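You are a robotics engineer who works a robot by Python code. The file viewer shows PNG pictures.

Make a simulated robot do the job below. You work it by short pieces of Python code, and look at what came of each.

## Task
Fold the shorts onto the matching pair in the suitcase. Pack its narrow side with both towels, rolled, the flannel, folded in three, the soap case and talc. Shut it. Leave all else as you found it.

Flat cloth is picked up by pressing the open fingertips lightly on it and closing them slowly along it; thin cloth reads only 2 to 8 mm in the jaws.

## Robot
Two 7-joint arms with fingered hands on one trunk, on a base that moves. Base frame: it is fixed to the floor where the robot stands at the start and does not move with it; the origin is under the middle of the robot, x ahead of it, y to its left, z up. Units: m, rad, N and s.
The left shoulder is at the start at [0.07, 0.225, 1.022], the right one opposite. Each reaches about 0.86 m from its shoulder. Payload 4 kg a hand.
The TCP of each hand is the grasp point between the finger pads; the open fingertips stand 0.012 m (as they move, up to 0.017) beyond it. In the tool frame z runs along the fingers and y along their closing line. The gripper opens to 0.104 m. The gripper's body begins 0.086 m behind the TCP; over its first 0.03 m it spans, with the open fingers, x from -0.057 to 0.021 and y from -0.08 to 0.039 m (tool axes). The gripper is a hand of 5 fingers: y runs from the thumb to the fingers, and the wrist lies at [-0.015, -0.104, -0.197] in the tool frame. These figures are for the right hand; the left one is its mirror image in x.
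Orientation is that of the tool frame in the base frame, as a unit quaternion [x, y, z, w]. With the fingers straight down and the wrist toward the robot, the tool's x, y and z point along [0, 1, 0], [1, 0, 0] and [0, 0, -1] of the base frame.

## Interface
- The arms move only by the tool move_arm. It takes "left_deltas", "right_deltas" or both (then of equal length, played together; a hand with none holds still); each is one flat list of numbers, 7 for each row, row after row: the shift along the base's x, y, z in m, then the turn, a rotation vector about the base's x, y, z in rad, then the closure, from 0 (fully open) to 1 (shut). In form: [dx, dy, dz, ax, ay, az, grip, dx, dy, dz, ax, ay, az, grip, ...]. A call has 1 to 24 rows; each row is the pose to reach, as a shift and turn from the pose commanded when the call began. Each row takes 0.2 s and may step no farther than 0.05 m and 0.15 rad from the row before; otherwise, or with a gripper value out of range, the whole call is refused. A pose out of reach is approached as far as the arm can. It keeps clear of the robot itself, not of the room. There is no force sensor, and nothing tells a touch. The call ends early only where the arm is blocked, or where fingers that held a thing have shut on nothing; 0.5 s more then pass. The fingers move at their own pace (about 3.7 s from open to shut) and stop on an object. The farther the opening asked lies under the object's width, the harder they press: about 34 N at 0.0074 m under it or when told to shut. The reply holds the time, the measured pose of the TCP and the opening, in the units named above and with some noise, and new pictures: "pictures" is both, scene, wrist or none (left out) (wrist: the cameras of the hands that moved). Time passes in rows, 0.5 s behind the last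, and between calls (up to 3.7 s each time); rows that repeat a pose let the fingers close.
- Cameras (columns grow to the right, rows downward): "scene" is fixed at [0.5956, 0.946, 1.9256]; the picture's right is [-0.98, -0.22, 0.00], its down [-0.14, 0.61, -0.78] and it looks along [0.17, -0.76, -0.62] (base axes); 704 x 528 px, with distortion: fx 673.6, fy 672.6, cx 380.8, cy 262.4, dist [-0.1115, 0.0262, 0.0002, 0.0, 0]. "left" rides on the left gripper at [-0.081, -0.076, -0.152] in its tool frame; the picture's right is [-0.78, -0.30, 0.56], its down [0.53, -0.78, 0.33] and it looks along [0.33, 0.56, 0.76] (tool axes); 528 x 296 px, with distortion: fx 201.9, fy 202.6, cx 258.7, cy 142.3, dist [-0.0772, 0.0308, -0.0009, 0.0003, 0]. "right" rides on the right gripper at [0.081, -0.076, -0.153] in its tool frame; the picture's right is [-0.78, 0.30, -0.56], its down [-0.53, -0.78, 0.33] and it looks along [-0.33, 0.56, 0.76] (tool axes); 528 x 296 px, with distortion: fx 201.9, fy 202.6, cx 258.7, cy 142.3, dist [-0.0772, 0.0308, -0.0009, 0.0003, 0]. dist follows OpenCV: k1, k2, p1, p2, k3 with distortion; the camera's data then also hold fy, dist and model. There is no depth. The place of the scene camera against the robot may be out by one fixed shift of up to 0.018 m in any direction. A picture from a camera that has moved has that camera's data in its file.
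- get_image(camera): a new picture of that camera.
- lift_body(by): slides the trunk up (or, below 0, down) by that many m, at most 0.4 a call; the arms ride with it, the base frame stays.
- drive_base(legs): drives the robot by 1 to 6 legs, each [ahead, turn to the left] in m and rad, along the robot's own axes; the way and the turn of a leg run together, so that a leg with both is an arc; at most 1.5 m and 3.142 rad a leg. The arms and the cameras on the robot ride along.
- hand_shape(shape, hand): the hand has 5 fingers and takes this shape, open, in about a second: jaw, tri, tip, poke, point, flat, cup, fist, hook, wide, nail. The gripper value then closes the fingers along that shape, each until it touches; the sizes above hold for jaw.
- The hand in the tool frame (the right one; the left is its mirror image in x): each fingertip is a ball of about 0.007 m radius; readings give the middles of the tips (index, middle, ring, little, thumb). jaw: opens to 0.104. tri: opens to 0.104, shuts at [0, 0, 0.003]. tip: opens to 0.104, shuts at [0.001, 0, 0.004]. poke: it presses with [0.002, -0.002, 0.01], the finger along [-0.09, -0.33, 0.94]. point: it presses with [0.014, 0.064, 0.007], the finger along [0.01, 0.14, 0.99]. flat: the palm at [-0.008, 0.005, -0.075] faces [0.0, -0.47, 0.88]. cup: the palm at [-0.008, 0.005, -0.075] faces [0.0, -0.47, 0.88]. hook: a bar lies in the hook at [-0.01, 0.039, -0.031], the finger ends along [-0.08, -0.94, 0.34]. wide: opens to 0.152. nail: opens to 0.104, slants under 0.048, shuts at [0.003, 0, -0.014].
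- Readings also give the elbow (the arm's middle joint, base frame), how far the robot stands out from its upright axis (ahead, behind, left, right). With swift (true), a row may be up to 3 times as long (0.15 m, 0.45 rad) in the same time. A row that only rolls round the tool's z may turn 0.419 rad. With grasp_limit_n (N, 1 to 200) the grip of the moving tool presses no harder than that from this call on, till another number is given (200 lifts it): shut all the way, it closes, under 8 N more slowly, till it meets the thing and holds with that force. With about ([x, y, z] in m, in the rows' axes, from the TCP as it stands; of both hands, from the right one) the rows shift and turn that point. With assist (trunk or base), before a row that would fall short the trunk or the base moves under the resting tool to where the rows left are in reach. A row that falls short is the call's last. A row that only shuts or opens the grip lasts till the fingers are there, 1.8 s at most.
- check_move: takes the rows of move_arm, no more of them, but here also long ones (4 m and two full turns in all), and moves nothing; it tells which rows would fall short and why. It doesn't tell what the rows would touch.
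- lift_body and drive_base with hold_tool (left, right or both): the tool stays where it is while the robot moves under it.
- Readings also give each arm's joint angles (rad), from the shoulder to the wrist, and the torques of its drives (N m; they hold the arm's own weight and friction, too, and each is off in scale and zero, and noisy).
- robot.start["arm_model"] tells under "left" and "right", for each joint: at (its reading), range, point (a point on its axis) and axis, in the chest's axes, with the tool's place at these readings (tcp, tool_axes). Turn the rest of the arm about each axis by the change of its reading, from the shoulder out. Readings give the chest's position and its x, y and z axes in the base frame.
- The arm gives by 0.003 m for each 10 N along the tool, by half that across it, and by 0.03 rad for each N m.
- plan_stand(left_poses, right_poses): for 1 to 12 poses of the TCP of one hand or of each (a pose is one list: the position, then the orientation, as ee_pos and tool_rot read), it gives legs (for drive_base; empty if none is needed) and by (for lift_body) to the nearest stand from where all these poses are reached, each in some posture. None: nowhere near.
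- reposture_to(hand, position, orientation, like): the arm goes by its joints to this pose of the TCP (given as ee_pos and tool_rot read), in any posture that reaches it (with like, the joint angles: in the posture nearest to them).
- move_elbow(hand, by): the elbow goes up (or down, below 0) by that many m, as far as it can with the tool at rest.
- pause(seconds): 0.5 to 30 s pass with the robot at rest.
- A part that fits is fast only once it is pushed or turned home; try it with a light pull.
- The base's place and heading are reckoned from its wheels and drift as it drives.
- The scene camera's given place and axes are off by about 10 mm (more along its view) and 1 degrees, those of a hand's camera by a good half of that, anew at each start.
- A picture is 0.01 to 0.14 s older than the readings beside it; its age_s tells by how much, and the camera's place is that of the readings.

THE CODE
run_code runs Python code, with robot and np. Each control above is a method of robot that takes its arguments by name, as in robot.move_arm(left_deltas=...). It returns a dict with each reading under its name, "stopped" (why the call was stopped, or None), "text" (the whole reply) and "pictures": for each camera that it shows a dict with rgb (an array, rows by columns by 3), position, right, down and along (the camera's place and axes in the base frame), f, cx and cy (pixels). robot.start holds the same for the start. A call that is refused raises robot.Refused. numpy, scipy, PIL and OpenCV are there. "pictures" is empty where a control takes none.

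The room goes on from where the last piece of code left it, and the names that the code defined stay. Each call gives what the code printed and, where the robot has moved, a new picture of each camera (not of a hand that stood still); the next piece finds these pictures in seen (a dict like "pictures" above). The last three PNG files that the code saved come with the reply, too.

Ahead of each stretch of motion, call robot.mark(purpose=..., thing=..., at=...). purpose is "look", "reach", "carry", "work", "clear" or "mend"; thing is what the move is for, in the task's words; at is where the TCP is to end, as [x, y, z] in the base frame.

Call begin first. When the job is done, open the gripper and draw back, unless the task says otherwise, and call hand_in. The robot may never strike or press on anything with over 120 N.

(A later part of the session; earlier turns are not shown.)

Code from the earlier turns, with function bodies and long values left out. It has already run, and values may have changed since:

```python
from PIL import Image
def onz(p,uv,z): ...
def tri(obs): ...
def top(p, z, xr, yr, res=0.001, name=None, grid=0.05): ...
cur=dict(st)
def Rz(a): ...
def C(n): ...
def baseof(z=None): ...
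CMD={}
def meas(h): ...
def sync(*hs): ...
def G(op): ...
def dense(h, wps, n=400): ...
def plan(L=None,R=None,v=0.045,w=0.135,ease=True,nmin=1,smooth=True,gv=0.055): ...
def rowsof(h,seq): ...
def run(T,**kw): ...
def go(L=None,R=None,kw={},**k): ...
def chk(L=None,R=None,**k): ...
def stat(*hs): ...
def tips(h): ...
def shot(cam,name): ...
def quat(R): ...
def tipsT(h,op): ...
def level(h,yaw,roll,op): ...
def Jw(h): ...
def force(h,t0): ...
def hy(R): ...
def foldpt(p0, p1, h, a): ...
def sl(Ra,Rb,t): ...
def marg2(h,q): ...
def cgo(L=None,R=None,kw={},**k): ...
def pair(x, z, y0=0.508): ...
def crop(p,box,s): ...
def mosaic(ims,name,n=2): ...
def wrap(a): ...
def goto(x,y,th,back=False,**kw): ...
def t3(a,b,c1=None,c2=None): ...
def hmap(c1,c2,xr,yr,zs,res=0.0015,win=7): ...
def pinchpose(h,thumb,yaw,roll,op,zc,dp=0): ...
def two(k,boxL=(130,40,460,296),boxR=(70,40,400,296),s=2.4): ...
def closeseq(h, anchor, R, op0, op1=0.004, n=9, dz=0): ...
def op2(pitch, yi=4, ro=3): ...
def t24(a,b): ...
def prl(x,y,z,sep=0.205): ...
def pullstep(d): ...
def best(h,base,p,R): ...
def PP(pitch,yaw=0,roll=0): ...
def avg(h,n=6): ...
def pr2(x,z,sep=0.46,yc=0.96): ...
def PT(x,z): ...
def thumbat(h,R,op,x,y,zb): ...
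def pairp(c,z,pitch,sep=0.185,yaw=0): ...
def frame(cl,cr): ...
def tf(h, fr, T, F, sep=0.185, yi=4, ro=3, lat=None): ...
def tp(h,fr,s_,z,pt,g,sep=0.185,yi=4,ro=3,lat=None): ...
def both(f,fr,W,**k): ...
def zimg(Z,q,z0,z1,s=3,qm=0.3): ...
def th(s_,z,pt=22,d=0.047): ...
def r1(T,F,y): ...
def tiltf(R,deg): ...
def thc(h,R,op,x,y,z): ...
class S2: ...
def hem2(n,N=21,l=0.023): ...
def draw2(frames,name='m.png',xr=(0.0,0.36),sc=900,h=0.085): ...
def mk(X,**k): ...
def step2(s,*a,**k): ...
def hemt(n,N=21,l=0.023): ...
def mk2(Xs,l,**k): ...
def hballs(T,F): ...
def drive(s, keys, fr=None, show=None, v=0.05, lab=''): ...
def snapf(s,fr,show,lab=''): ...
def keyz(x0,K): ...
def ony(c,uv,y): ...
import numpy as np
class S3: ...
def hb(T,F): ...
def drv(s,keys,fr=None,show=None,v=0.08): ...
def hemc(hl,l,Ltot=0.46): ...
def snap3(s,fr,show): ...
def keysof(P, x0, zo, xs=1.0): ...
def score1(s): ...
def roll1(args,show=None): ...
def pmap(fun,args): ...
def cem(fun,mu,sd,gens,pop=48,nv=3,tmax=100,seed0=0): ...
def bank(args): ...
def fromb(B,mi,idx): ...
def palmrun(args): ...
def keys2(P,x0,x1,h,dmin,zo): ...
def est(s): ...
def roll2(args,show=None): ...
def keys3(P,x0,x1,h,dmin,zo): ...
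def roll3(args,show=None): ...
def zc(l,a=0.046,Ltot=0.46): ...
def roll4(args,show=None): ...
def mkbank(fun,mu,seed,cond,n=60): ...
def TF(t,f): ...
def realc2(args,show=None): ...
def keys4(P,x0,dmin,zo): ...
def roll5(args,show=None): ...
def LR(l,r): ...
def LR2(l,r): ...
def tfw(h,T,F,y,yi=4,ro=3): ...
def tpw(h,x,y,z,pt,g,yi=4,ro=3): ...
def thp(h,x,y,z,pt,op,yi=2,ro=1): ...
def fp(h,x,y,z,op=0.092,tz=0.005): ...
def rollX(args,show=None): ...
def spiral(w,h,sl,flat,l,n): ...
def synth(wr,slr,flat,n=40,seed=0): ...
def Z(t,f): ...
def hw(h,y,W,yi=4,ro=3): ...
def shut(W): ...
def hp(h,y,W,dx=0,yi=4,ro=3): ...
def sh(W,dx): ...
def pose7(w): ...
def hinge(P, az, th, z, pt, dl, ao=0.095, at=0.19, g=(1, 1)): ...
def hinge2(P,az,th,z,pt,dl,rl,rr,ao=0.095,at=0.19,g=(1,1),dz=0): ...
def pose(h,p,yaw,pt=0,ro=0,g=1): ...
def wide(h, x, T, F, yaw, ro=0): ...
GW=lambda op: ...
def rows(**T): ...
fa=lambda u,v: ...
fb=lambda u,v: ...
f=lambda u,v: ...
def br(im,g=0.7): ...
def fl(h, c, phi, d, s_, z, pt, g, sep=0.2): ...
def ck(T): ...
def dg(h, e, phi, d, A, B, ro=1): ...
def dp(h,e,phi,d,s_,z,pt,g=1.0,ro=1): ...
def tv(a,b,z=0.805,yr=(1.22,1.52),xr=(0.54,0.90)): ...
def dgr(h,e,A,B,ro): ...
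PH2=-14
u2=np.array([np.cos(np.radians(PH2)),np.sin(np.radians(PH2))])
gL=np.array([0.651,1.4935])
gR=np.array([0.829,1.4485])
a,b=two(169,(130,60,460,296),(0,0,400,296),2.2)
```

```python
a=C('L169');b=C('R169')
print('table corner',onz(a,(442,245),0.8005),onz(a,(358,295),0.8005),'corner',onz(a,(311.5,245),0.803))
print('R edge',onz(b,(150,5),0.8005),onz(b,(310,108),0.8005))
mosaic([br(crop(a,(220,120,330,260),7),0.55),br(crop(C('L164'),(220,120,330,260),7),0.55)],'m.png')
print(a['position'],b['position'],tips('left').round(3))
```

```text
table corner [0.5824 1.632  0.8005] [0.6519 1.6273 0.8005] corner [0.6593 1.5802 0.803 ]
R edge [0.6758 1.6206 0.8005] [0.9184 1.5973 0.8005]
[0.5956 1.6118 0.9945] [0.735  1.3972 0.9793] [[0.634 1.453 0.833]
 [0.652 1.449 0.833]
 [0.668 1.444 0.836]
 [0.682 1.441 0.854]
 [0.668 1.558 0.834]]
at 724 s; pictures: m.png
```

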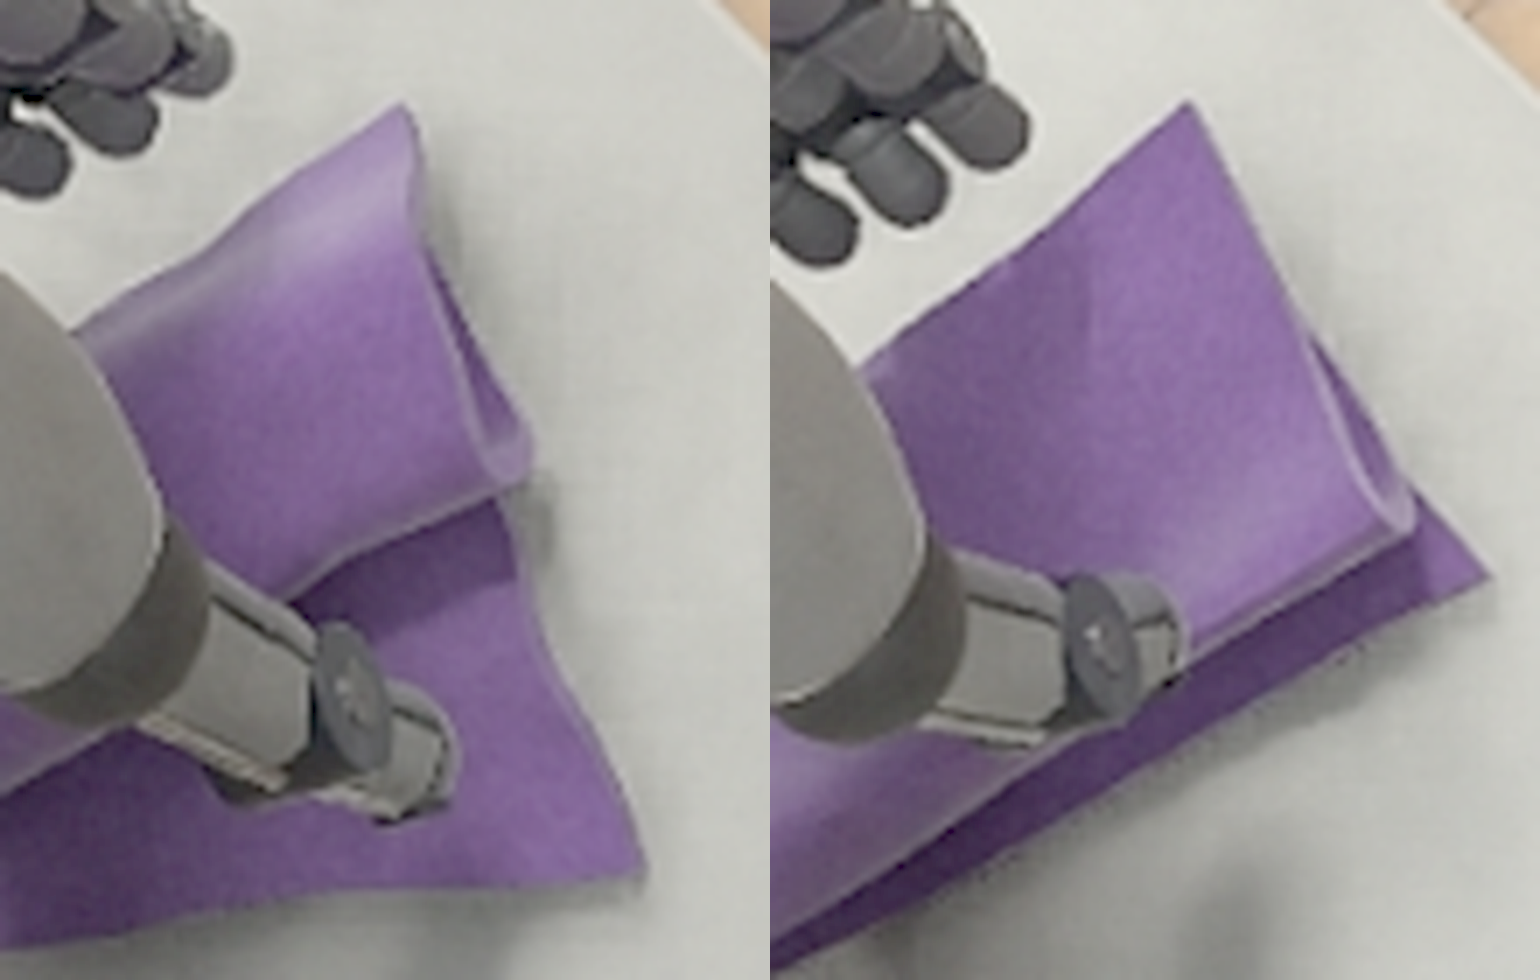

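```python
robot.mark(purpose='mend',thing='flannel, folded in three',at=[0.679,1.564,0.826])
e=gL-0.002*u2
print(cgo(L=[dg('left',e,PH2,1,(0.003,0.836),(0.048,0.830)),dg('left',e,PH2,1,(0.004,0.8195),(0.047,0.8135))],v=0.02,gv=0.07))
print(tips('left').round(4))
w1=dg('left',e,PH2,1,(0.016,0.8175),(0.045,0.8135));w2=dg('left',e,PH2,1,(0.0296,0.8157),(0.044,0.8137))
print(cgo(L=[w1,(w2[0],w2[1],1.0)],gv=0.04,kw=dict(grasp_limit_n=12)))
print(cur['left_opening'],tips('left').round(4))
a,b=two(170,(130,60,460,296),(0,0,400,296),2.2)
```

```text
True
[[0.6454 1.5044 0.8192]
 [0.6613 1.4981 0.8195]
 [0.6788 1.4951 0.8208]
 [0.6934 1.4927 0.8344]
 [0.6591 1.5325 0.8166]]
True
0.0146 [[0.6494 1.5173 0.8183]
 [0.6655 1.5125 0.8176]
 [0.6823 1.5115 0.8203]
 [0.6979 1.5102 0.8324]
 [0.6609 1.5413 0.8133]]
at 729 s; pictures: scene, left, m.png
```

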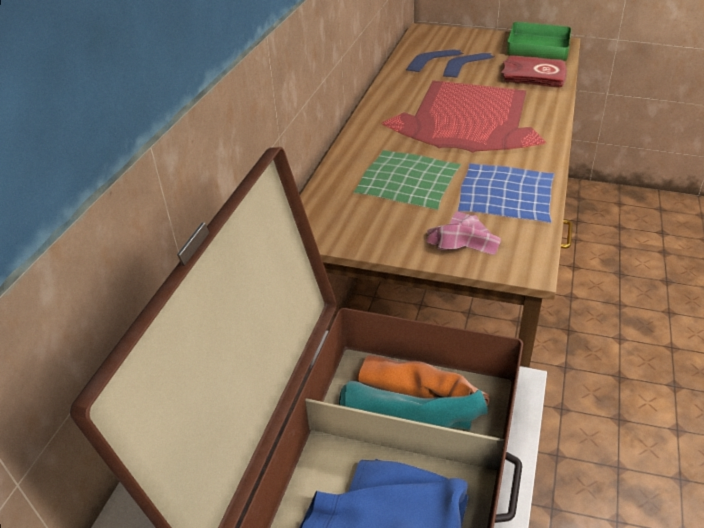

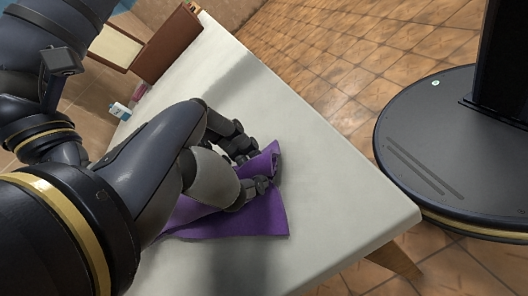

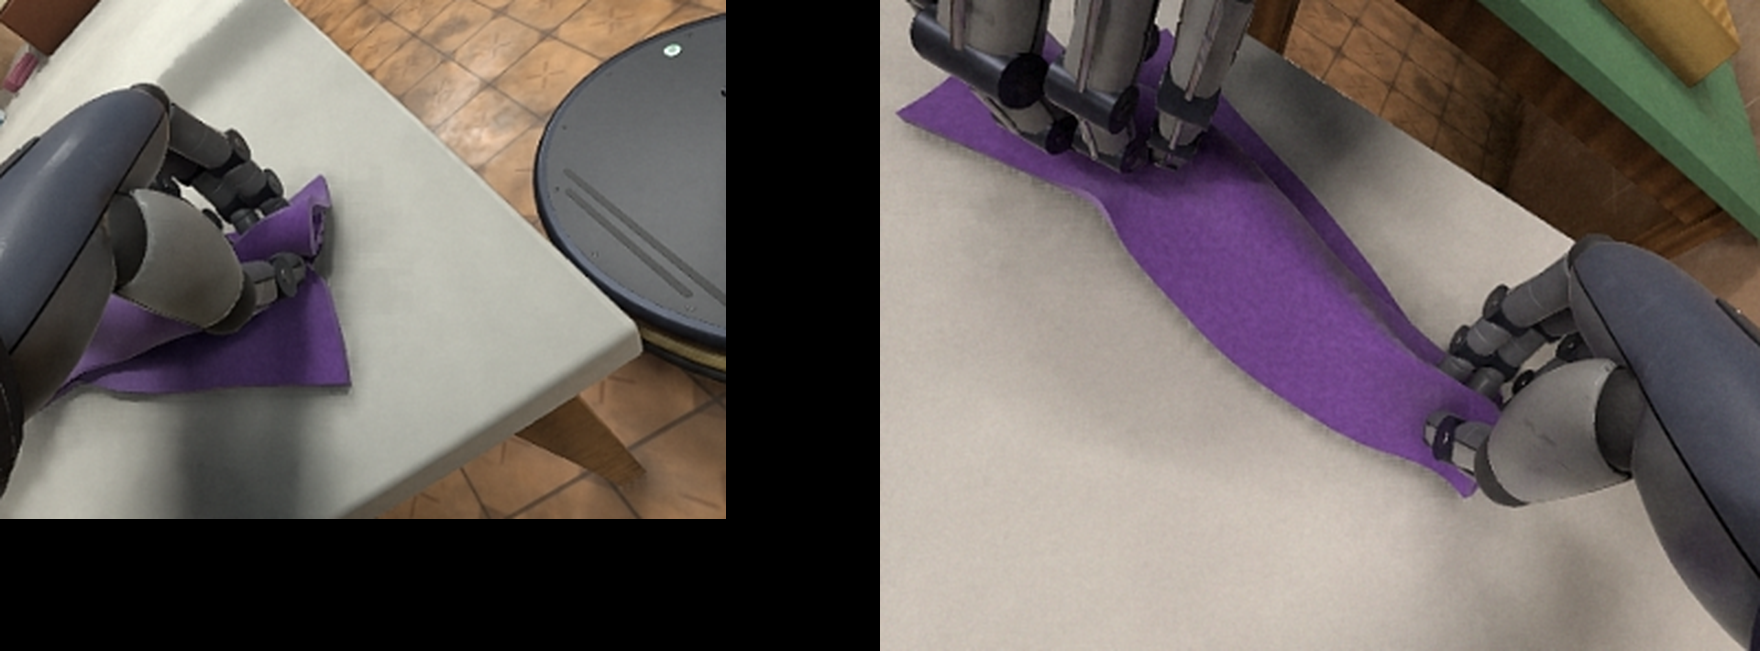

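```python
a=C('L170');b=C('R170')
mosaic([br(crop(a,(225,125,305,245),9),0.55),br(crop(b,(0,0,180,130),6),0.55)],'m.png');tv(a,b,0.806,(1.36,1.62))
```

```text
at 729 s; pictures: t.png
```

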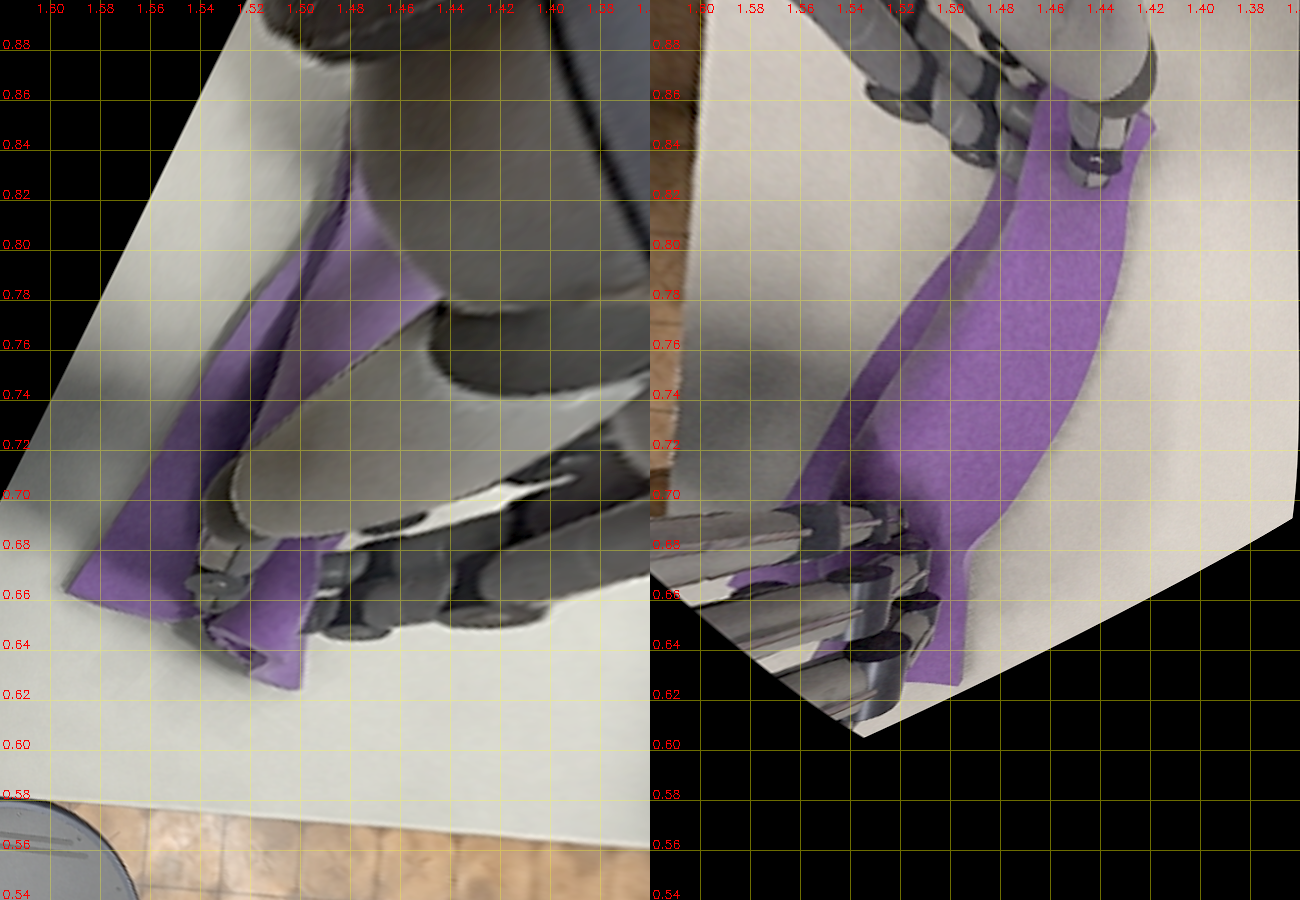

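View /workdir/runs/start0/m.png

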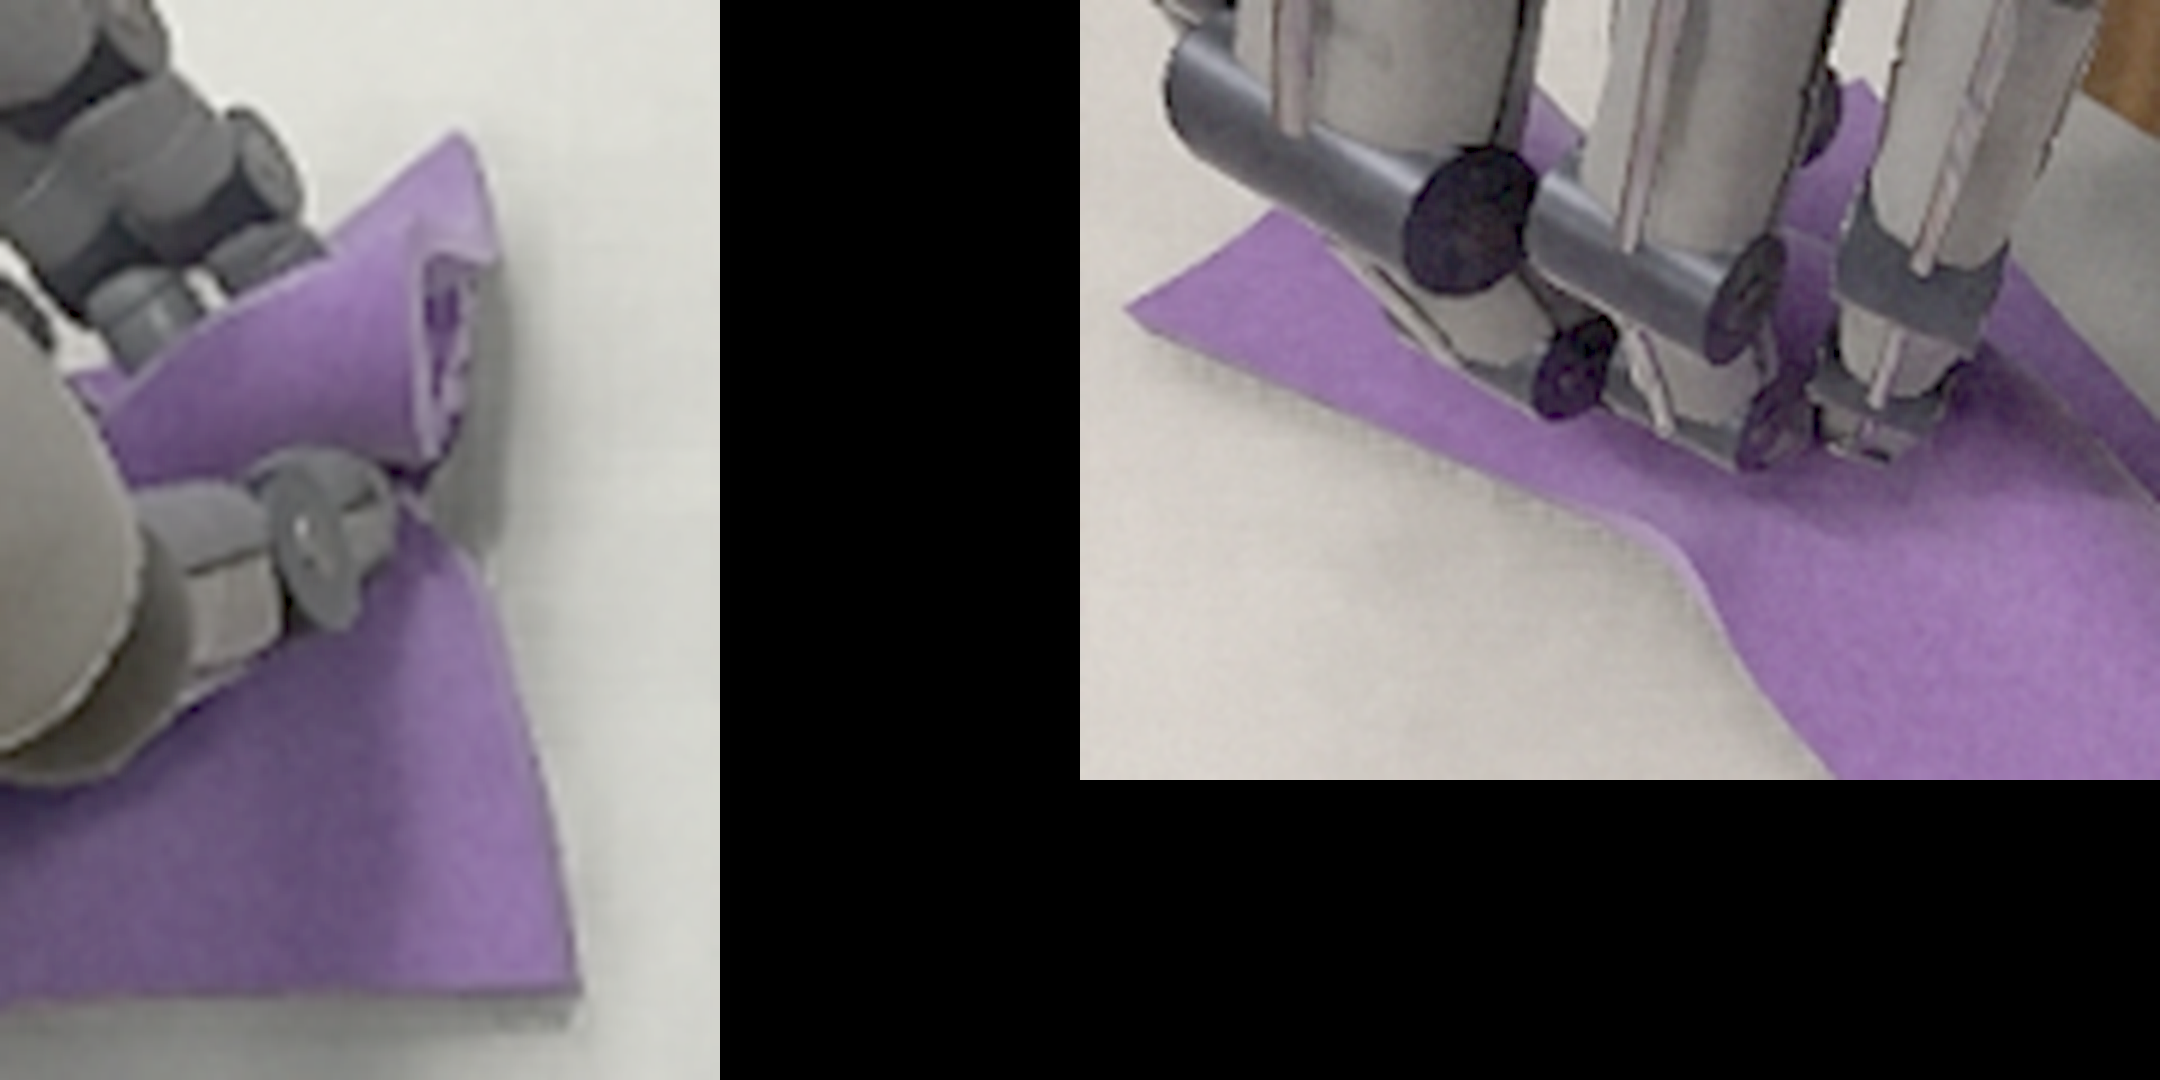

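```python
T=tips('left');F0=(T[0]*11+T[1]*6)[:2]/17;print(F0)
F0=np.array([0.655,1.5150])
W=[dg('left',F0,-16,1,(0,0.8145),(0.03,0.8145)),dg('left',F0,-22,1,(0,0.8135),(0.05,0.816)),dg('left',F0,-27,1,(0,0.8135),(0.072,0.817))]
print(cgo(L=W,gv=0.05,kw=dict(grasp_limit_n=12)))
print(cur['left_opening'],tips('left').round(4))
a,b=two(171,(130,60,460,296),(0,0,400,296),2.2);tv(a,b,0.806,(1.36,1.62))
```

```text
[0.655  1.5156]
True
0.0582 [[0.6498 1.5175 0.8137]
 [0.6652 1.5089 0.8131]
 [0.6798 1.5006 0.8169]
 [0.6928 1.4929 0.8296]
 [0.688  1.5793 0.816 ]]
at 732 s; pictures: scene, left, m.png, t.png
```

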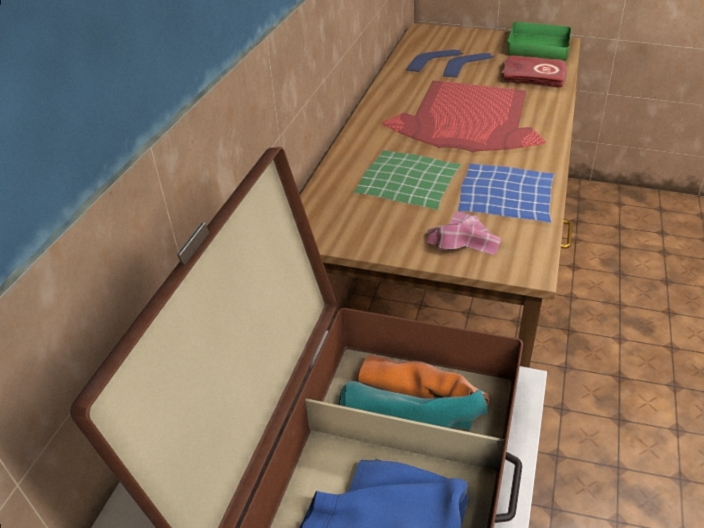

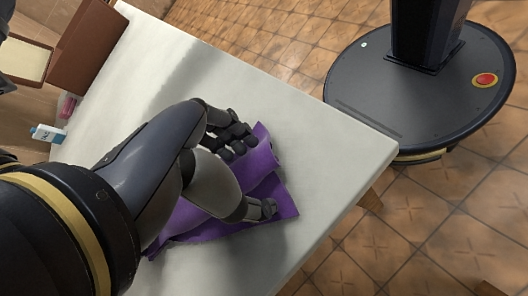

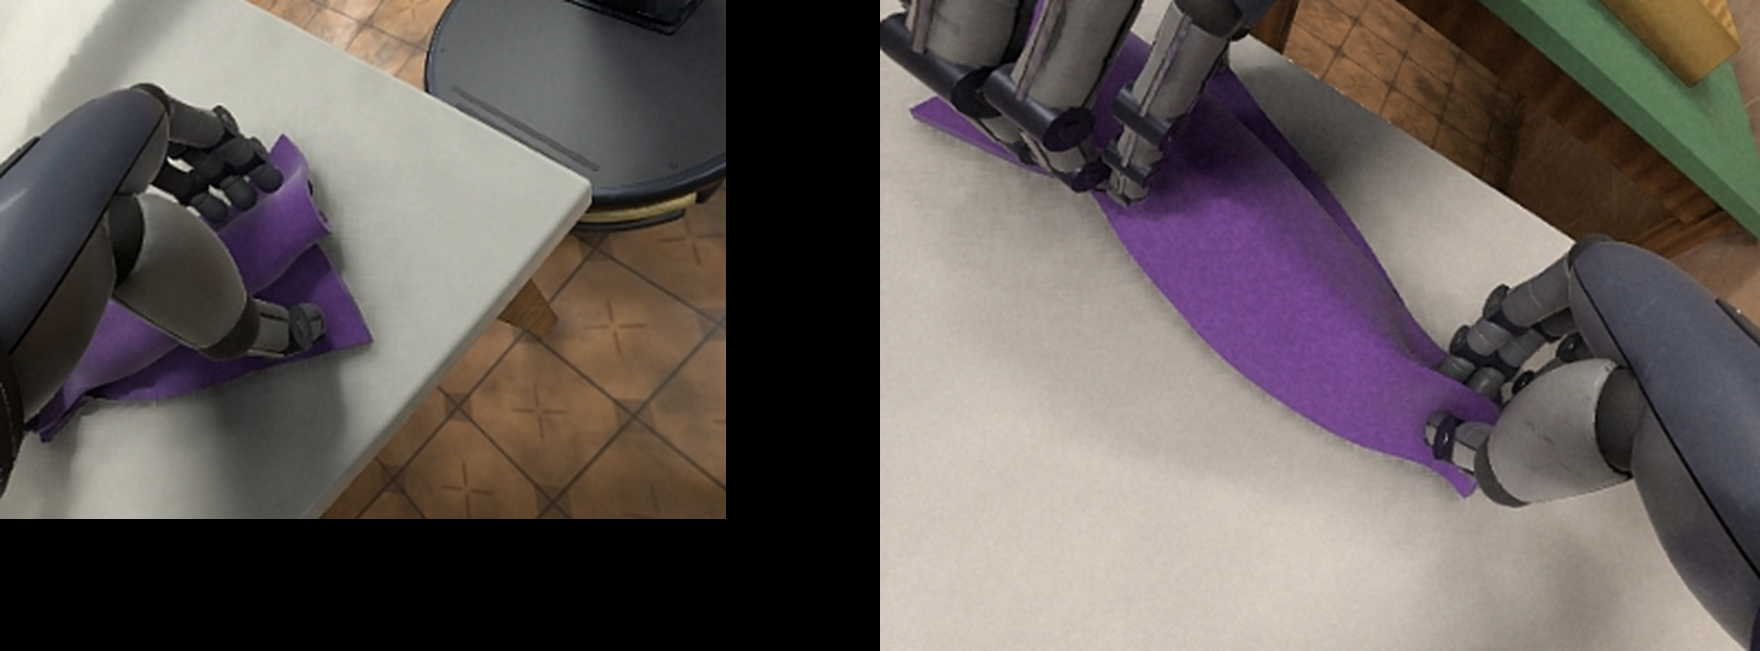

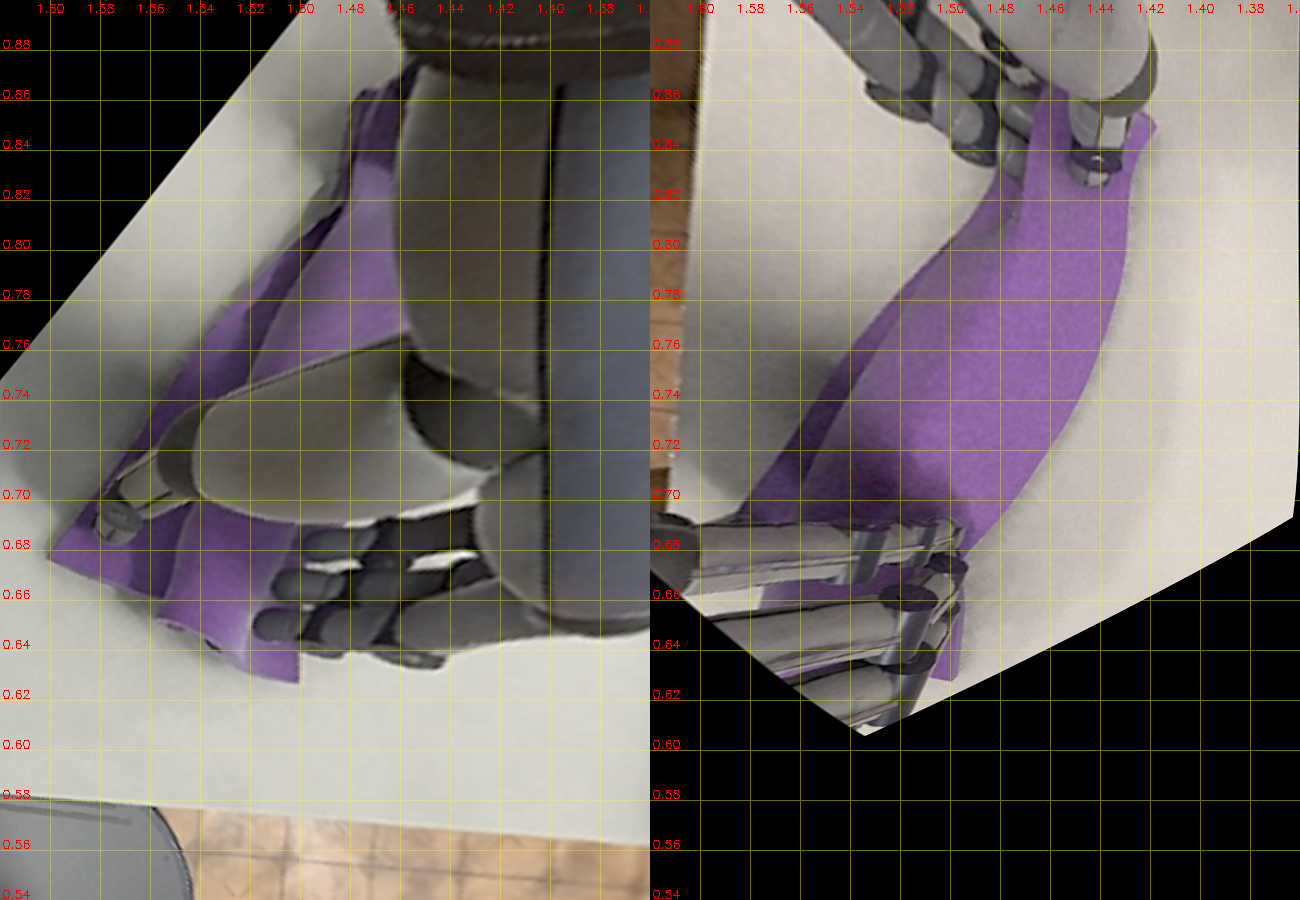

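```python
print(cgo(L=[dg('left',F0,-27,1,(0,0.8105),(0.072,0.8082))],v=0.01))
print(tips('left').round(4))
w=dg('left',F0,-27,1,(0.014,0.8095),(0.0284,0.8090));wm=dg('left',F0,-27,1,(0.007,0.8102),(0.050,0.8085))
print(cgo(L=[wm,(w[0],w[1],1.0)],gv=0.045,kw=dict(grasp_limit_n=18)))
rows(L=[(w[0],w[1],1.0)])
print(cur['left_opening'],tips('left').round(4))
a,b=two(172,(130,60,460,296),(0,0,400,296),2.2)
mosaic([br(crop(a,(215,115,325,245),7),0.55),br(crop(b,(0,0,300,230),4),0.55)],'t.png')
```

```text
True
[[0.6503 1.5193 0.8126]
 [0.666  1.5112 0.8121]
 [0.6806 1.5015 0.8167]
 [0.6941 1.4946 0.8293]
 [0.6886 1.5795 0.811 ]]
True
0.0171 [[0.653  1.5231 0.812 ]
 [0.6674 1.5148 0.8126]
 [0.6833 1.5099 0.8143]
 [0.6973 1.5027 0.8265]
 [0.6685 1.5423 0.8122]]
at 737 s; pictures: scene, left, m.png
```

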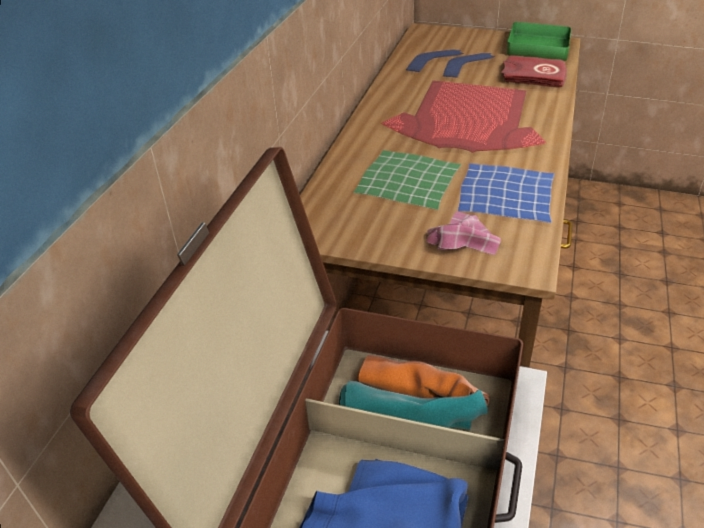

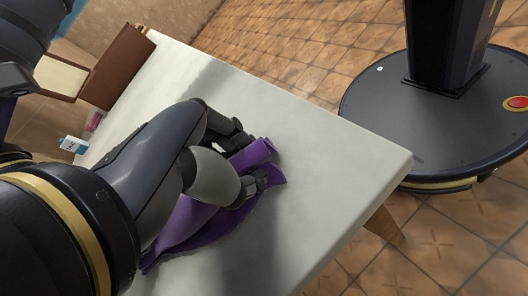

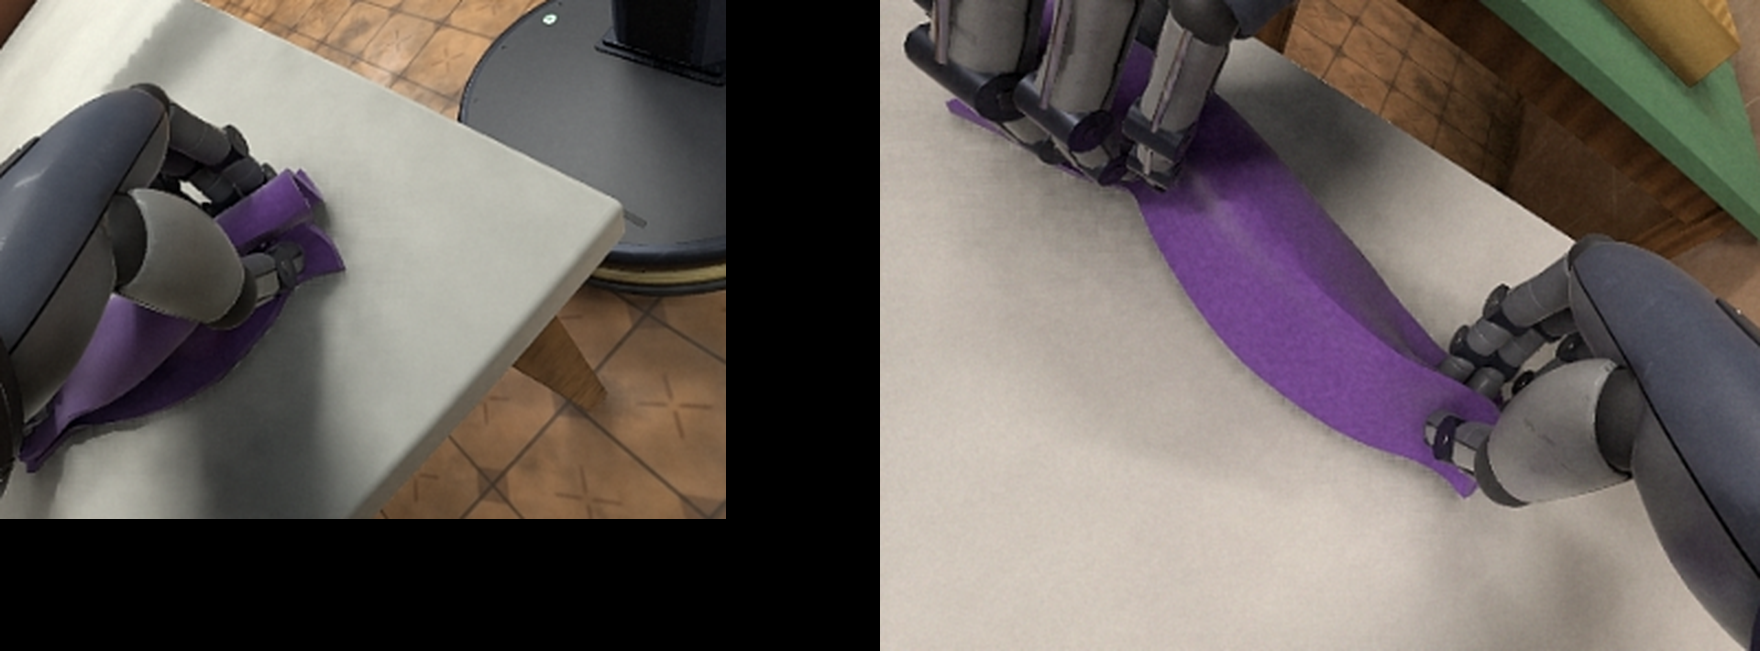

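```python
robot.mark(purpose='carry',thing='flannel, folded in three',at=[0.665,1.45,1.0])
pl=CMD['left'][0];pr=CMD['right'][0];print(pl,pr,np.linalg.norm((pl-pr)[:2]))
Lw=[pose('left',(pl[0]+0.001,pl[1]+0.002,0.828),-117,0,1),pose('left',(0.660,1.520,0.875),-113,0,1)]
Rw=[pose('right',(pr[0],pr[1],0.832),73,0,1),pose('right',(0.832,1.448,0.875),68,0,1)]
print(cgo(L=Lw,R=Rw,v=0.01))
print(cur['left_opening'],cur['right_opening'])
a,b=two(173,(130,60,460,296),(0,0,400,296),2.2)
```

```text
[0.6648 1.5342 0.8126] [0.8297 1.4514 0.823 ] 0.1845066740330571
True
0.0118 0.0098
at 740 s; pictures: scene, right, left, m.png
```

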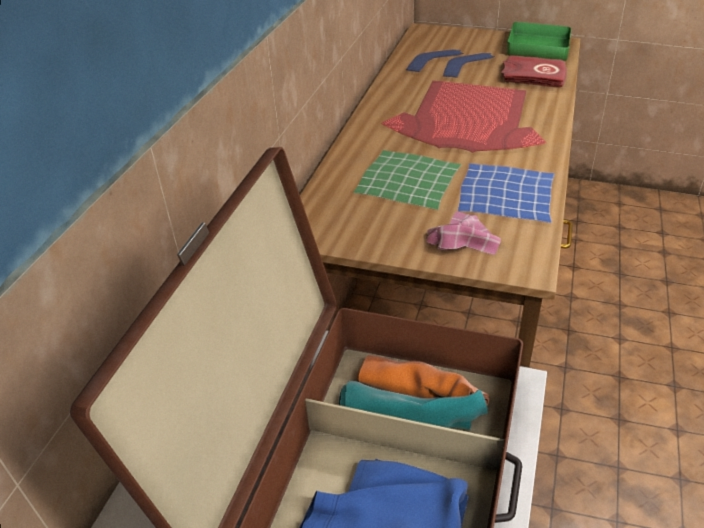

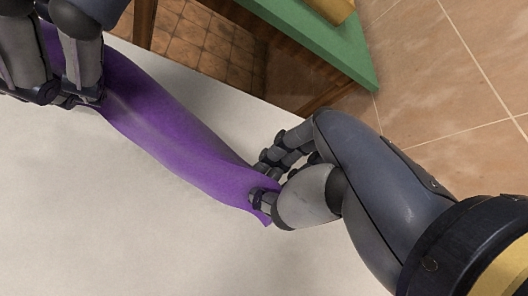

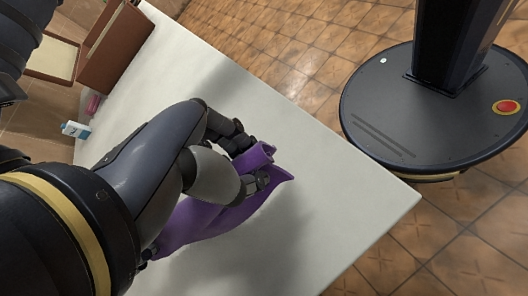

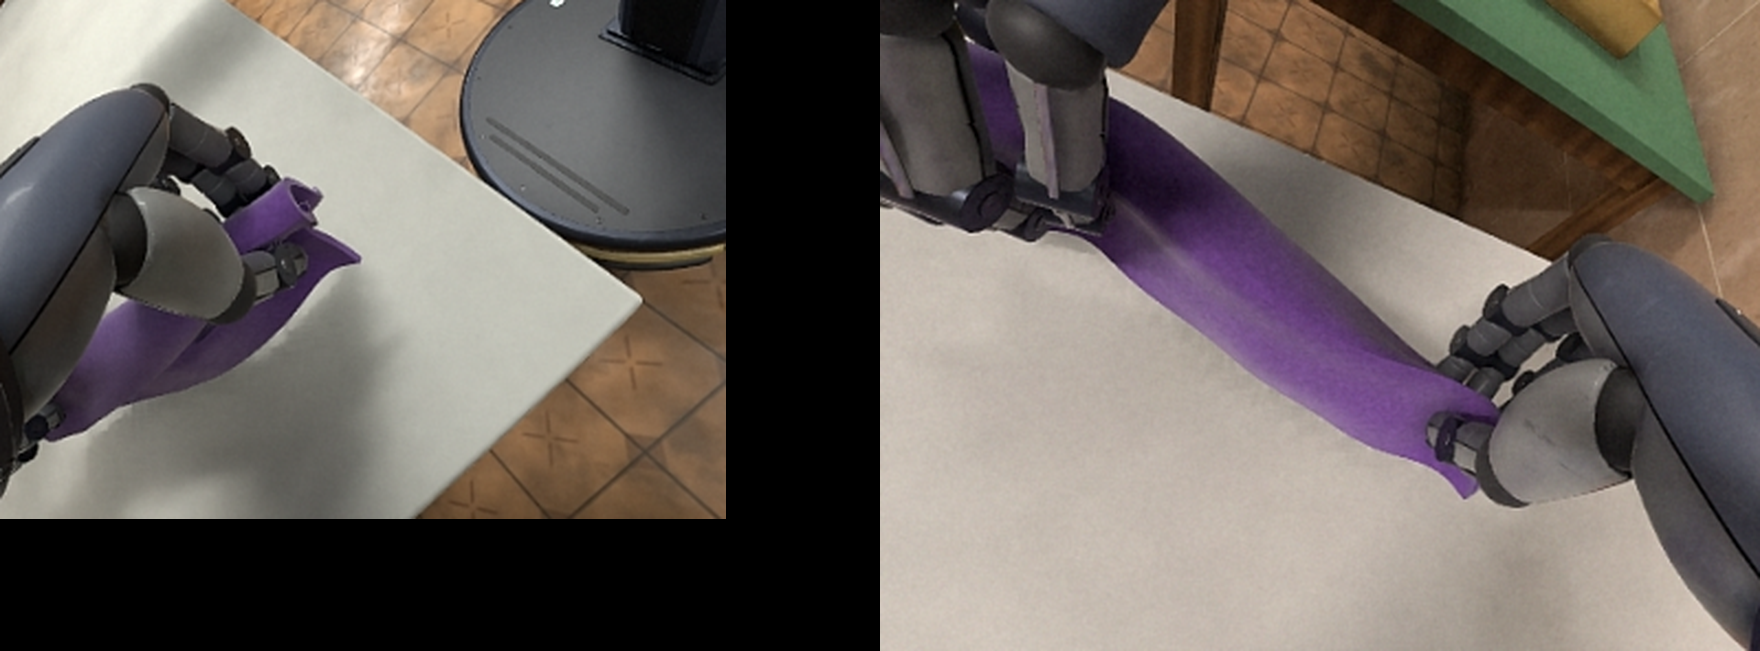

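```python
a=C('L152');c=C('L151')
print('teal top',tri([(a,(324.6,176)),(c,(260.5,128.3))]))
print('teal corner',tri([(a,(355.5,187.3)),(c,(317,153.5))]))
print('orange top',tri([(a,(338.2,162.9)),(c,(290.5,115.6))]))
print('orange crease',tri([(a,(294.5,171)),(c,(220,130))]))
r1=C('R152');r0=C('R151')
print('orange far corner',tri([(r1,(229,219)),(C('L152'),(216.5,228))]))
b=baseof();f=np.array([np.cos(b[2]),np.sin(b[2])]);ph=np.degrees(b[2])
pL=np.array(b[:2])+0.435*f;pR=np.array(b[:2])+0.622*f
Lw=[pose('left',(0.657,1.47,0.94),-106,0,1),pose('left',(*pL,1.0),ph-90,0,1)]
Rw=[pose('right',(0.836,1.418,0.94),74,0,1),pose('right',(*pR,1.0),ph+90,0,1)]
print(np.linalg.norm(Lw[0][0]-Rw[0][0]))
print(cgo(L=Lw,R=Rw,v=0.03))
stat()
a,b=two(174,(130,60,460,296),(0,0,400,296),2.2)
```

```text
teal top (array([0.5857, 0.0842, 0.8788]), array([0.0013, 0.0013]))
teal corner (array([0.5635, 0.1105, 0.8422]), array([0.0001, 0.0001]))
orange top (array([0.5636, 0.0685, 0.849 ]), array([0.0003, 0.0003]))
orange crease (array([0.6227, 0.0507, 0.8752]), array([0.0002, 0.0002]))
orange far corner (array([0.8118, 0.0585, 0.8716]), array([0.0048, 0.0048]))
0.18640010729610643
True
left pos [0.6527 1.3862 0.9996] err [ 0.4 -0.1 -0.4] rot [ 0.001  0.005 -0.005] open 0.0115 q [1.489, 0.607, -1.484, 1.906, 1.738, -1.019, -0.328] tq [16.24, -0.53, 8.7, 1.73, 0.68, 0.76, 0.21] elb [0.619, 1.79, 1.179]
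right pos [0.8372 1.3632 0.9995] err [-0.7  0.2 -0.5] rot [ 0.003  0.002 -0.005] open 0.0099 q [1.405, 0.243, -1.223, 0.988, 1.773, -1.326, -0.89] tq [18.71, -0.25, 4.42, 3.47, 0.54, 0.63, -0.04] elb [0.573, 1.108, 1.153]
t 741.9 chest [0.2209, 1.4404, 1.1998]
at 742 s; pictures: scene, right, left, m.png
```

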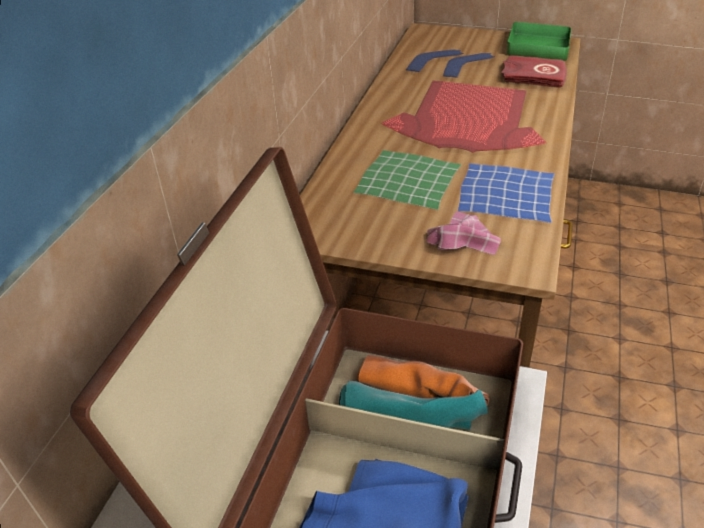

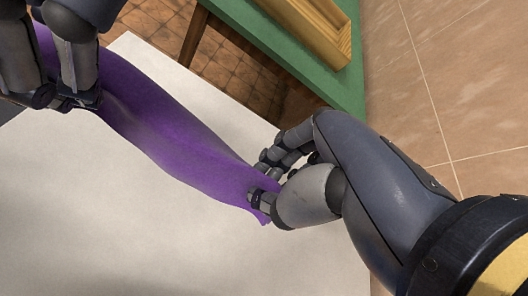

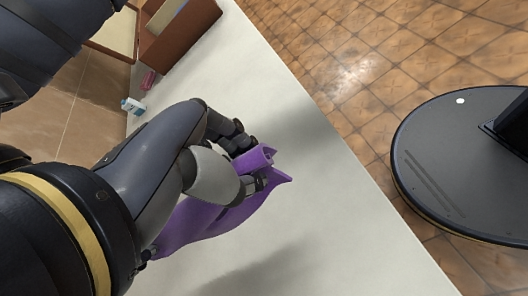

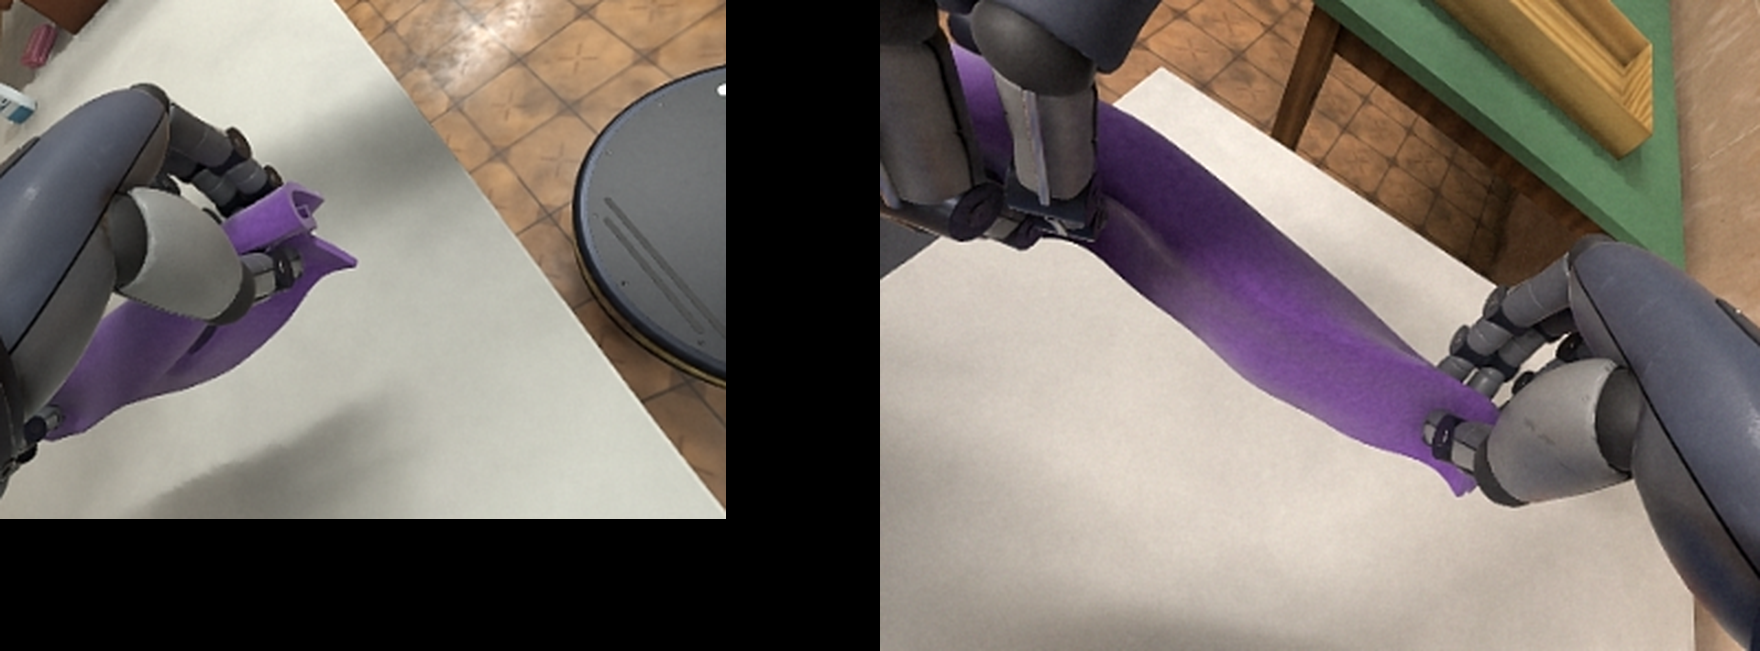

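```python
robot.mark(purpose='carry',thing='flannel, folded in three',at=[0.64,0.07,1.0])
r=goto(0.205,0.085,-0.064)
stat()
a,b=two(175,(0,0,528,296),(0,0,528,296),1.8)
mosaic([top(a,0.845,(0.48,0.95),(-0.08,0.26),0.0006),top(b,0.845,(0.48,0.95),(-0.08,0.26),0.0006)],'t.png')
```

```text
[[0, -1.4578987600288322], [1.3554932570839295, 0], [0, 1.5185266430938569]] None [ 0.177  0.078 -0.076  1.2  ]
left pos [0.6104 0.0443 0.9994] err [0. 0. 0.] rot [0. 0. 0.] open 0.0098 q [1.487, 0.609, -1.482, 1.915, 1.728, -1.016, -0.312] tq [16.38, -1.07, 8.47, 1.36, 0.72, 0.66, 0.19] elb [0.557, 0.447, 1.178]
right pos [0.797  0.0305 0.9991] err [0. 0. 0.] rot [0. 0. 0.] open 0.0082 q [1.401, 0.243, -1.22, 0.988, 1.77, -1.328, -0.899] tq [17.9, -0.59, 4.44, 3.04, 0.67, 0.75, -0.12] elb [0.545, -0.237, 1.152]
t 756.3 chest [0.1772, 0.0775, 1.1998]
at 756 s; pictures: scene, right, left, m.png, t.png
```

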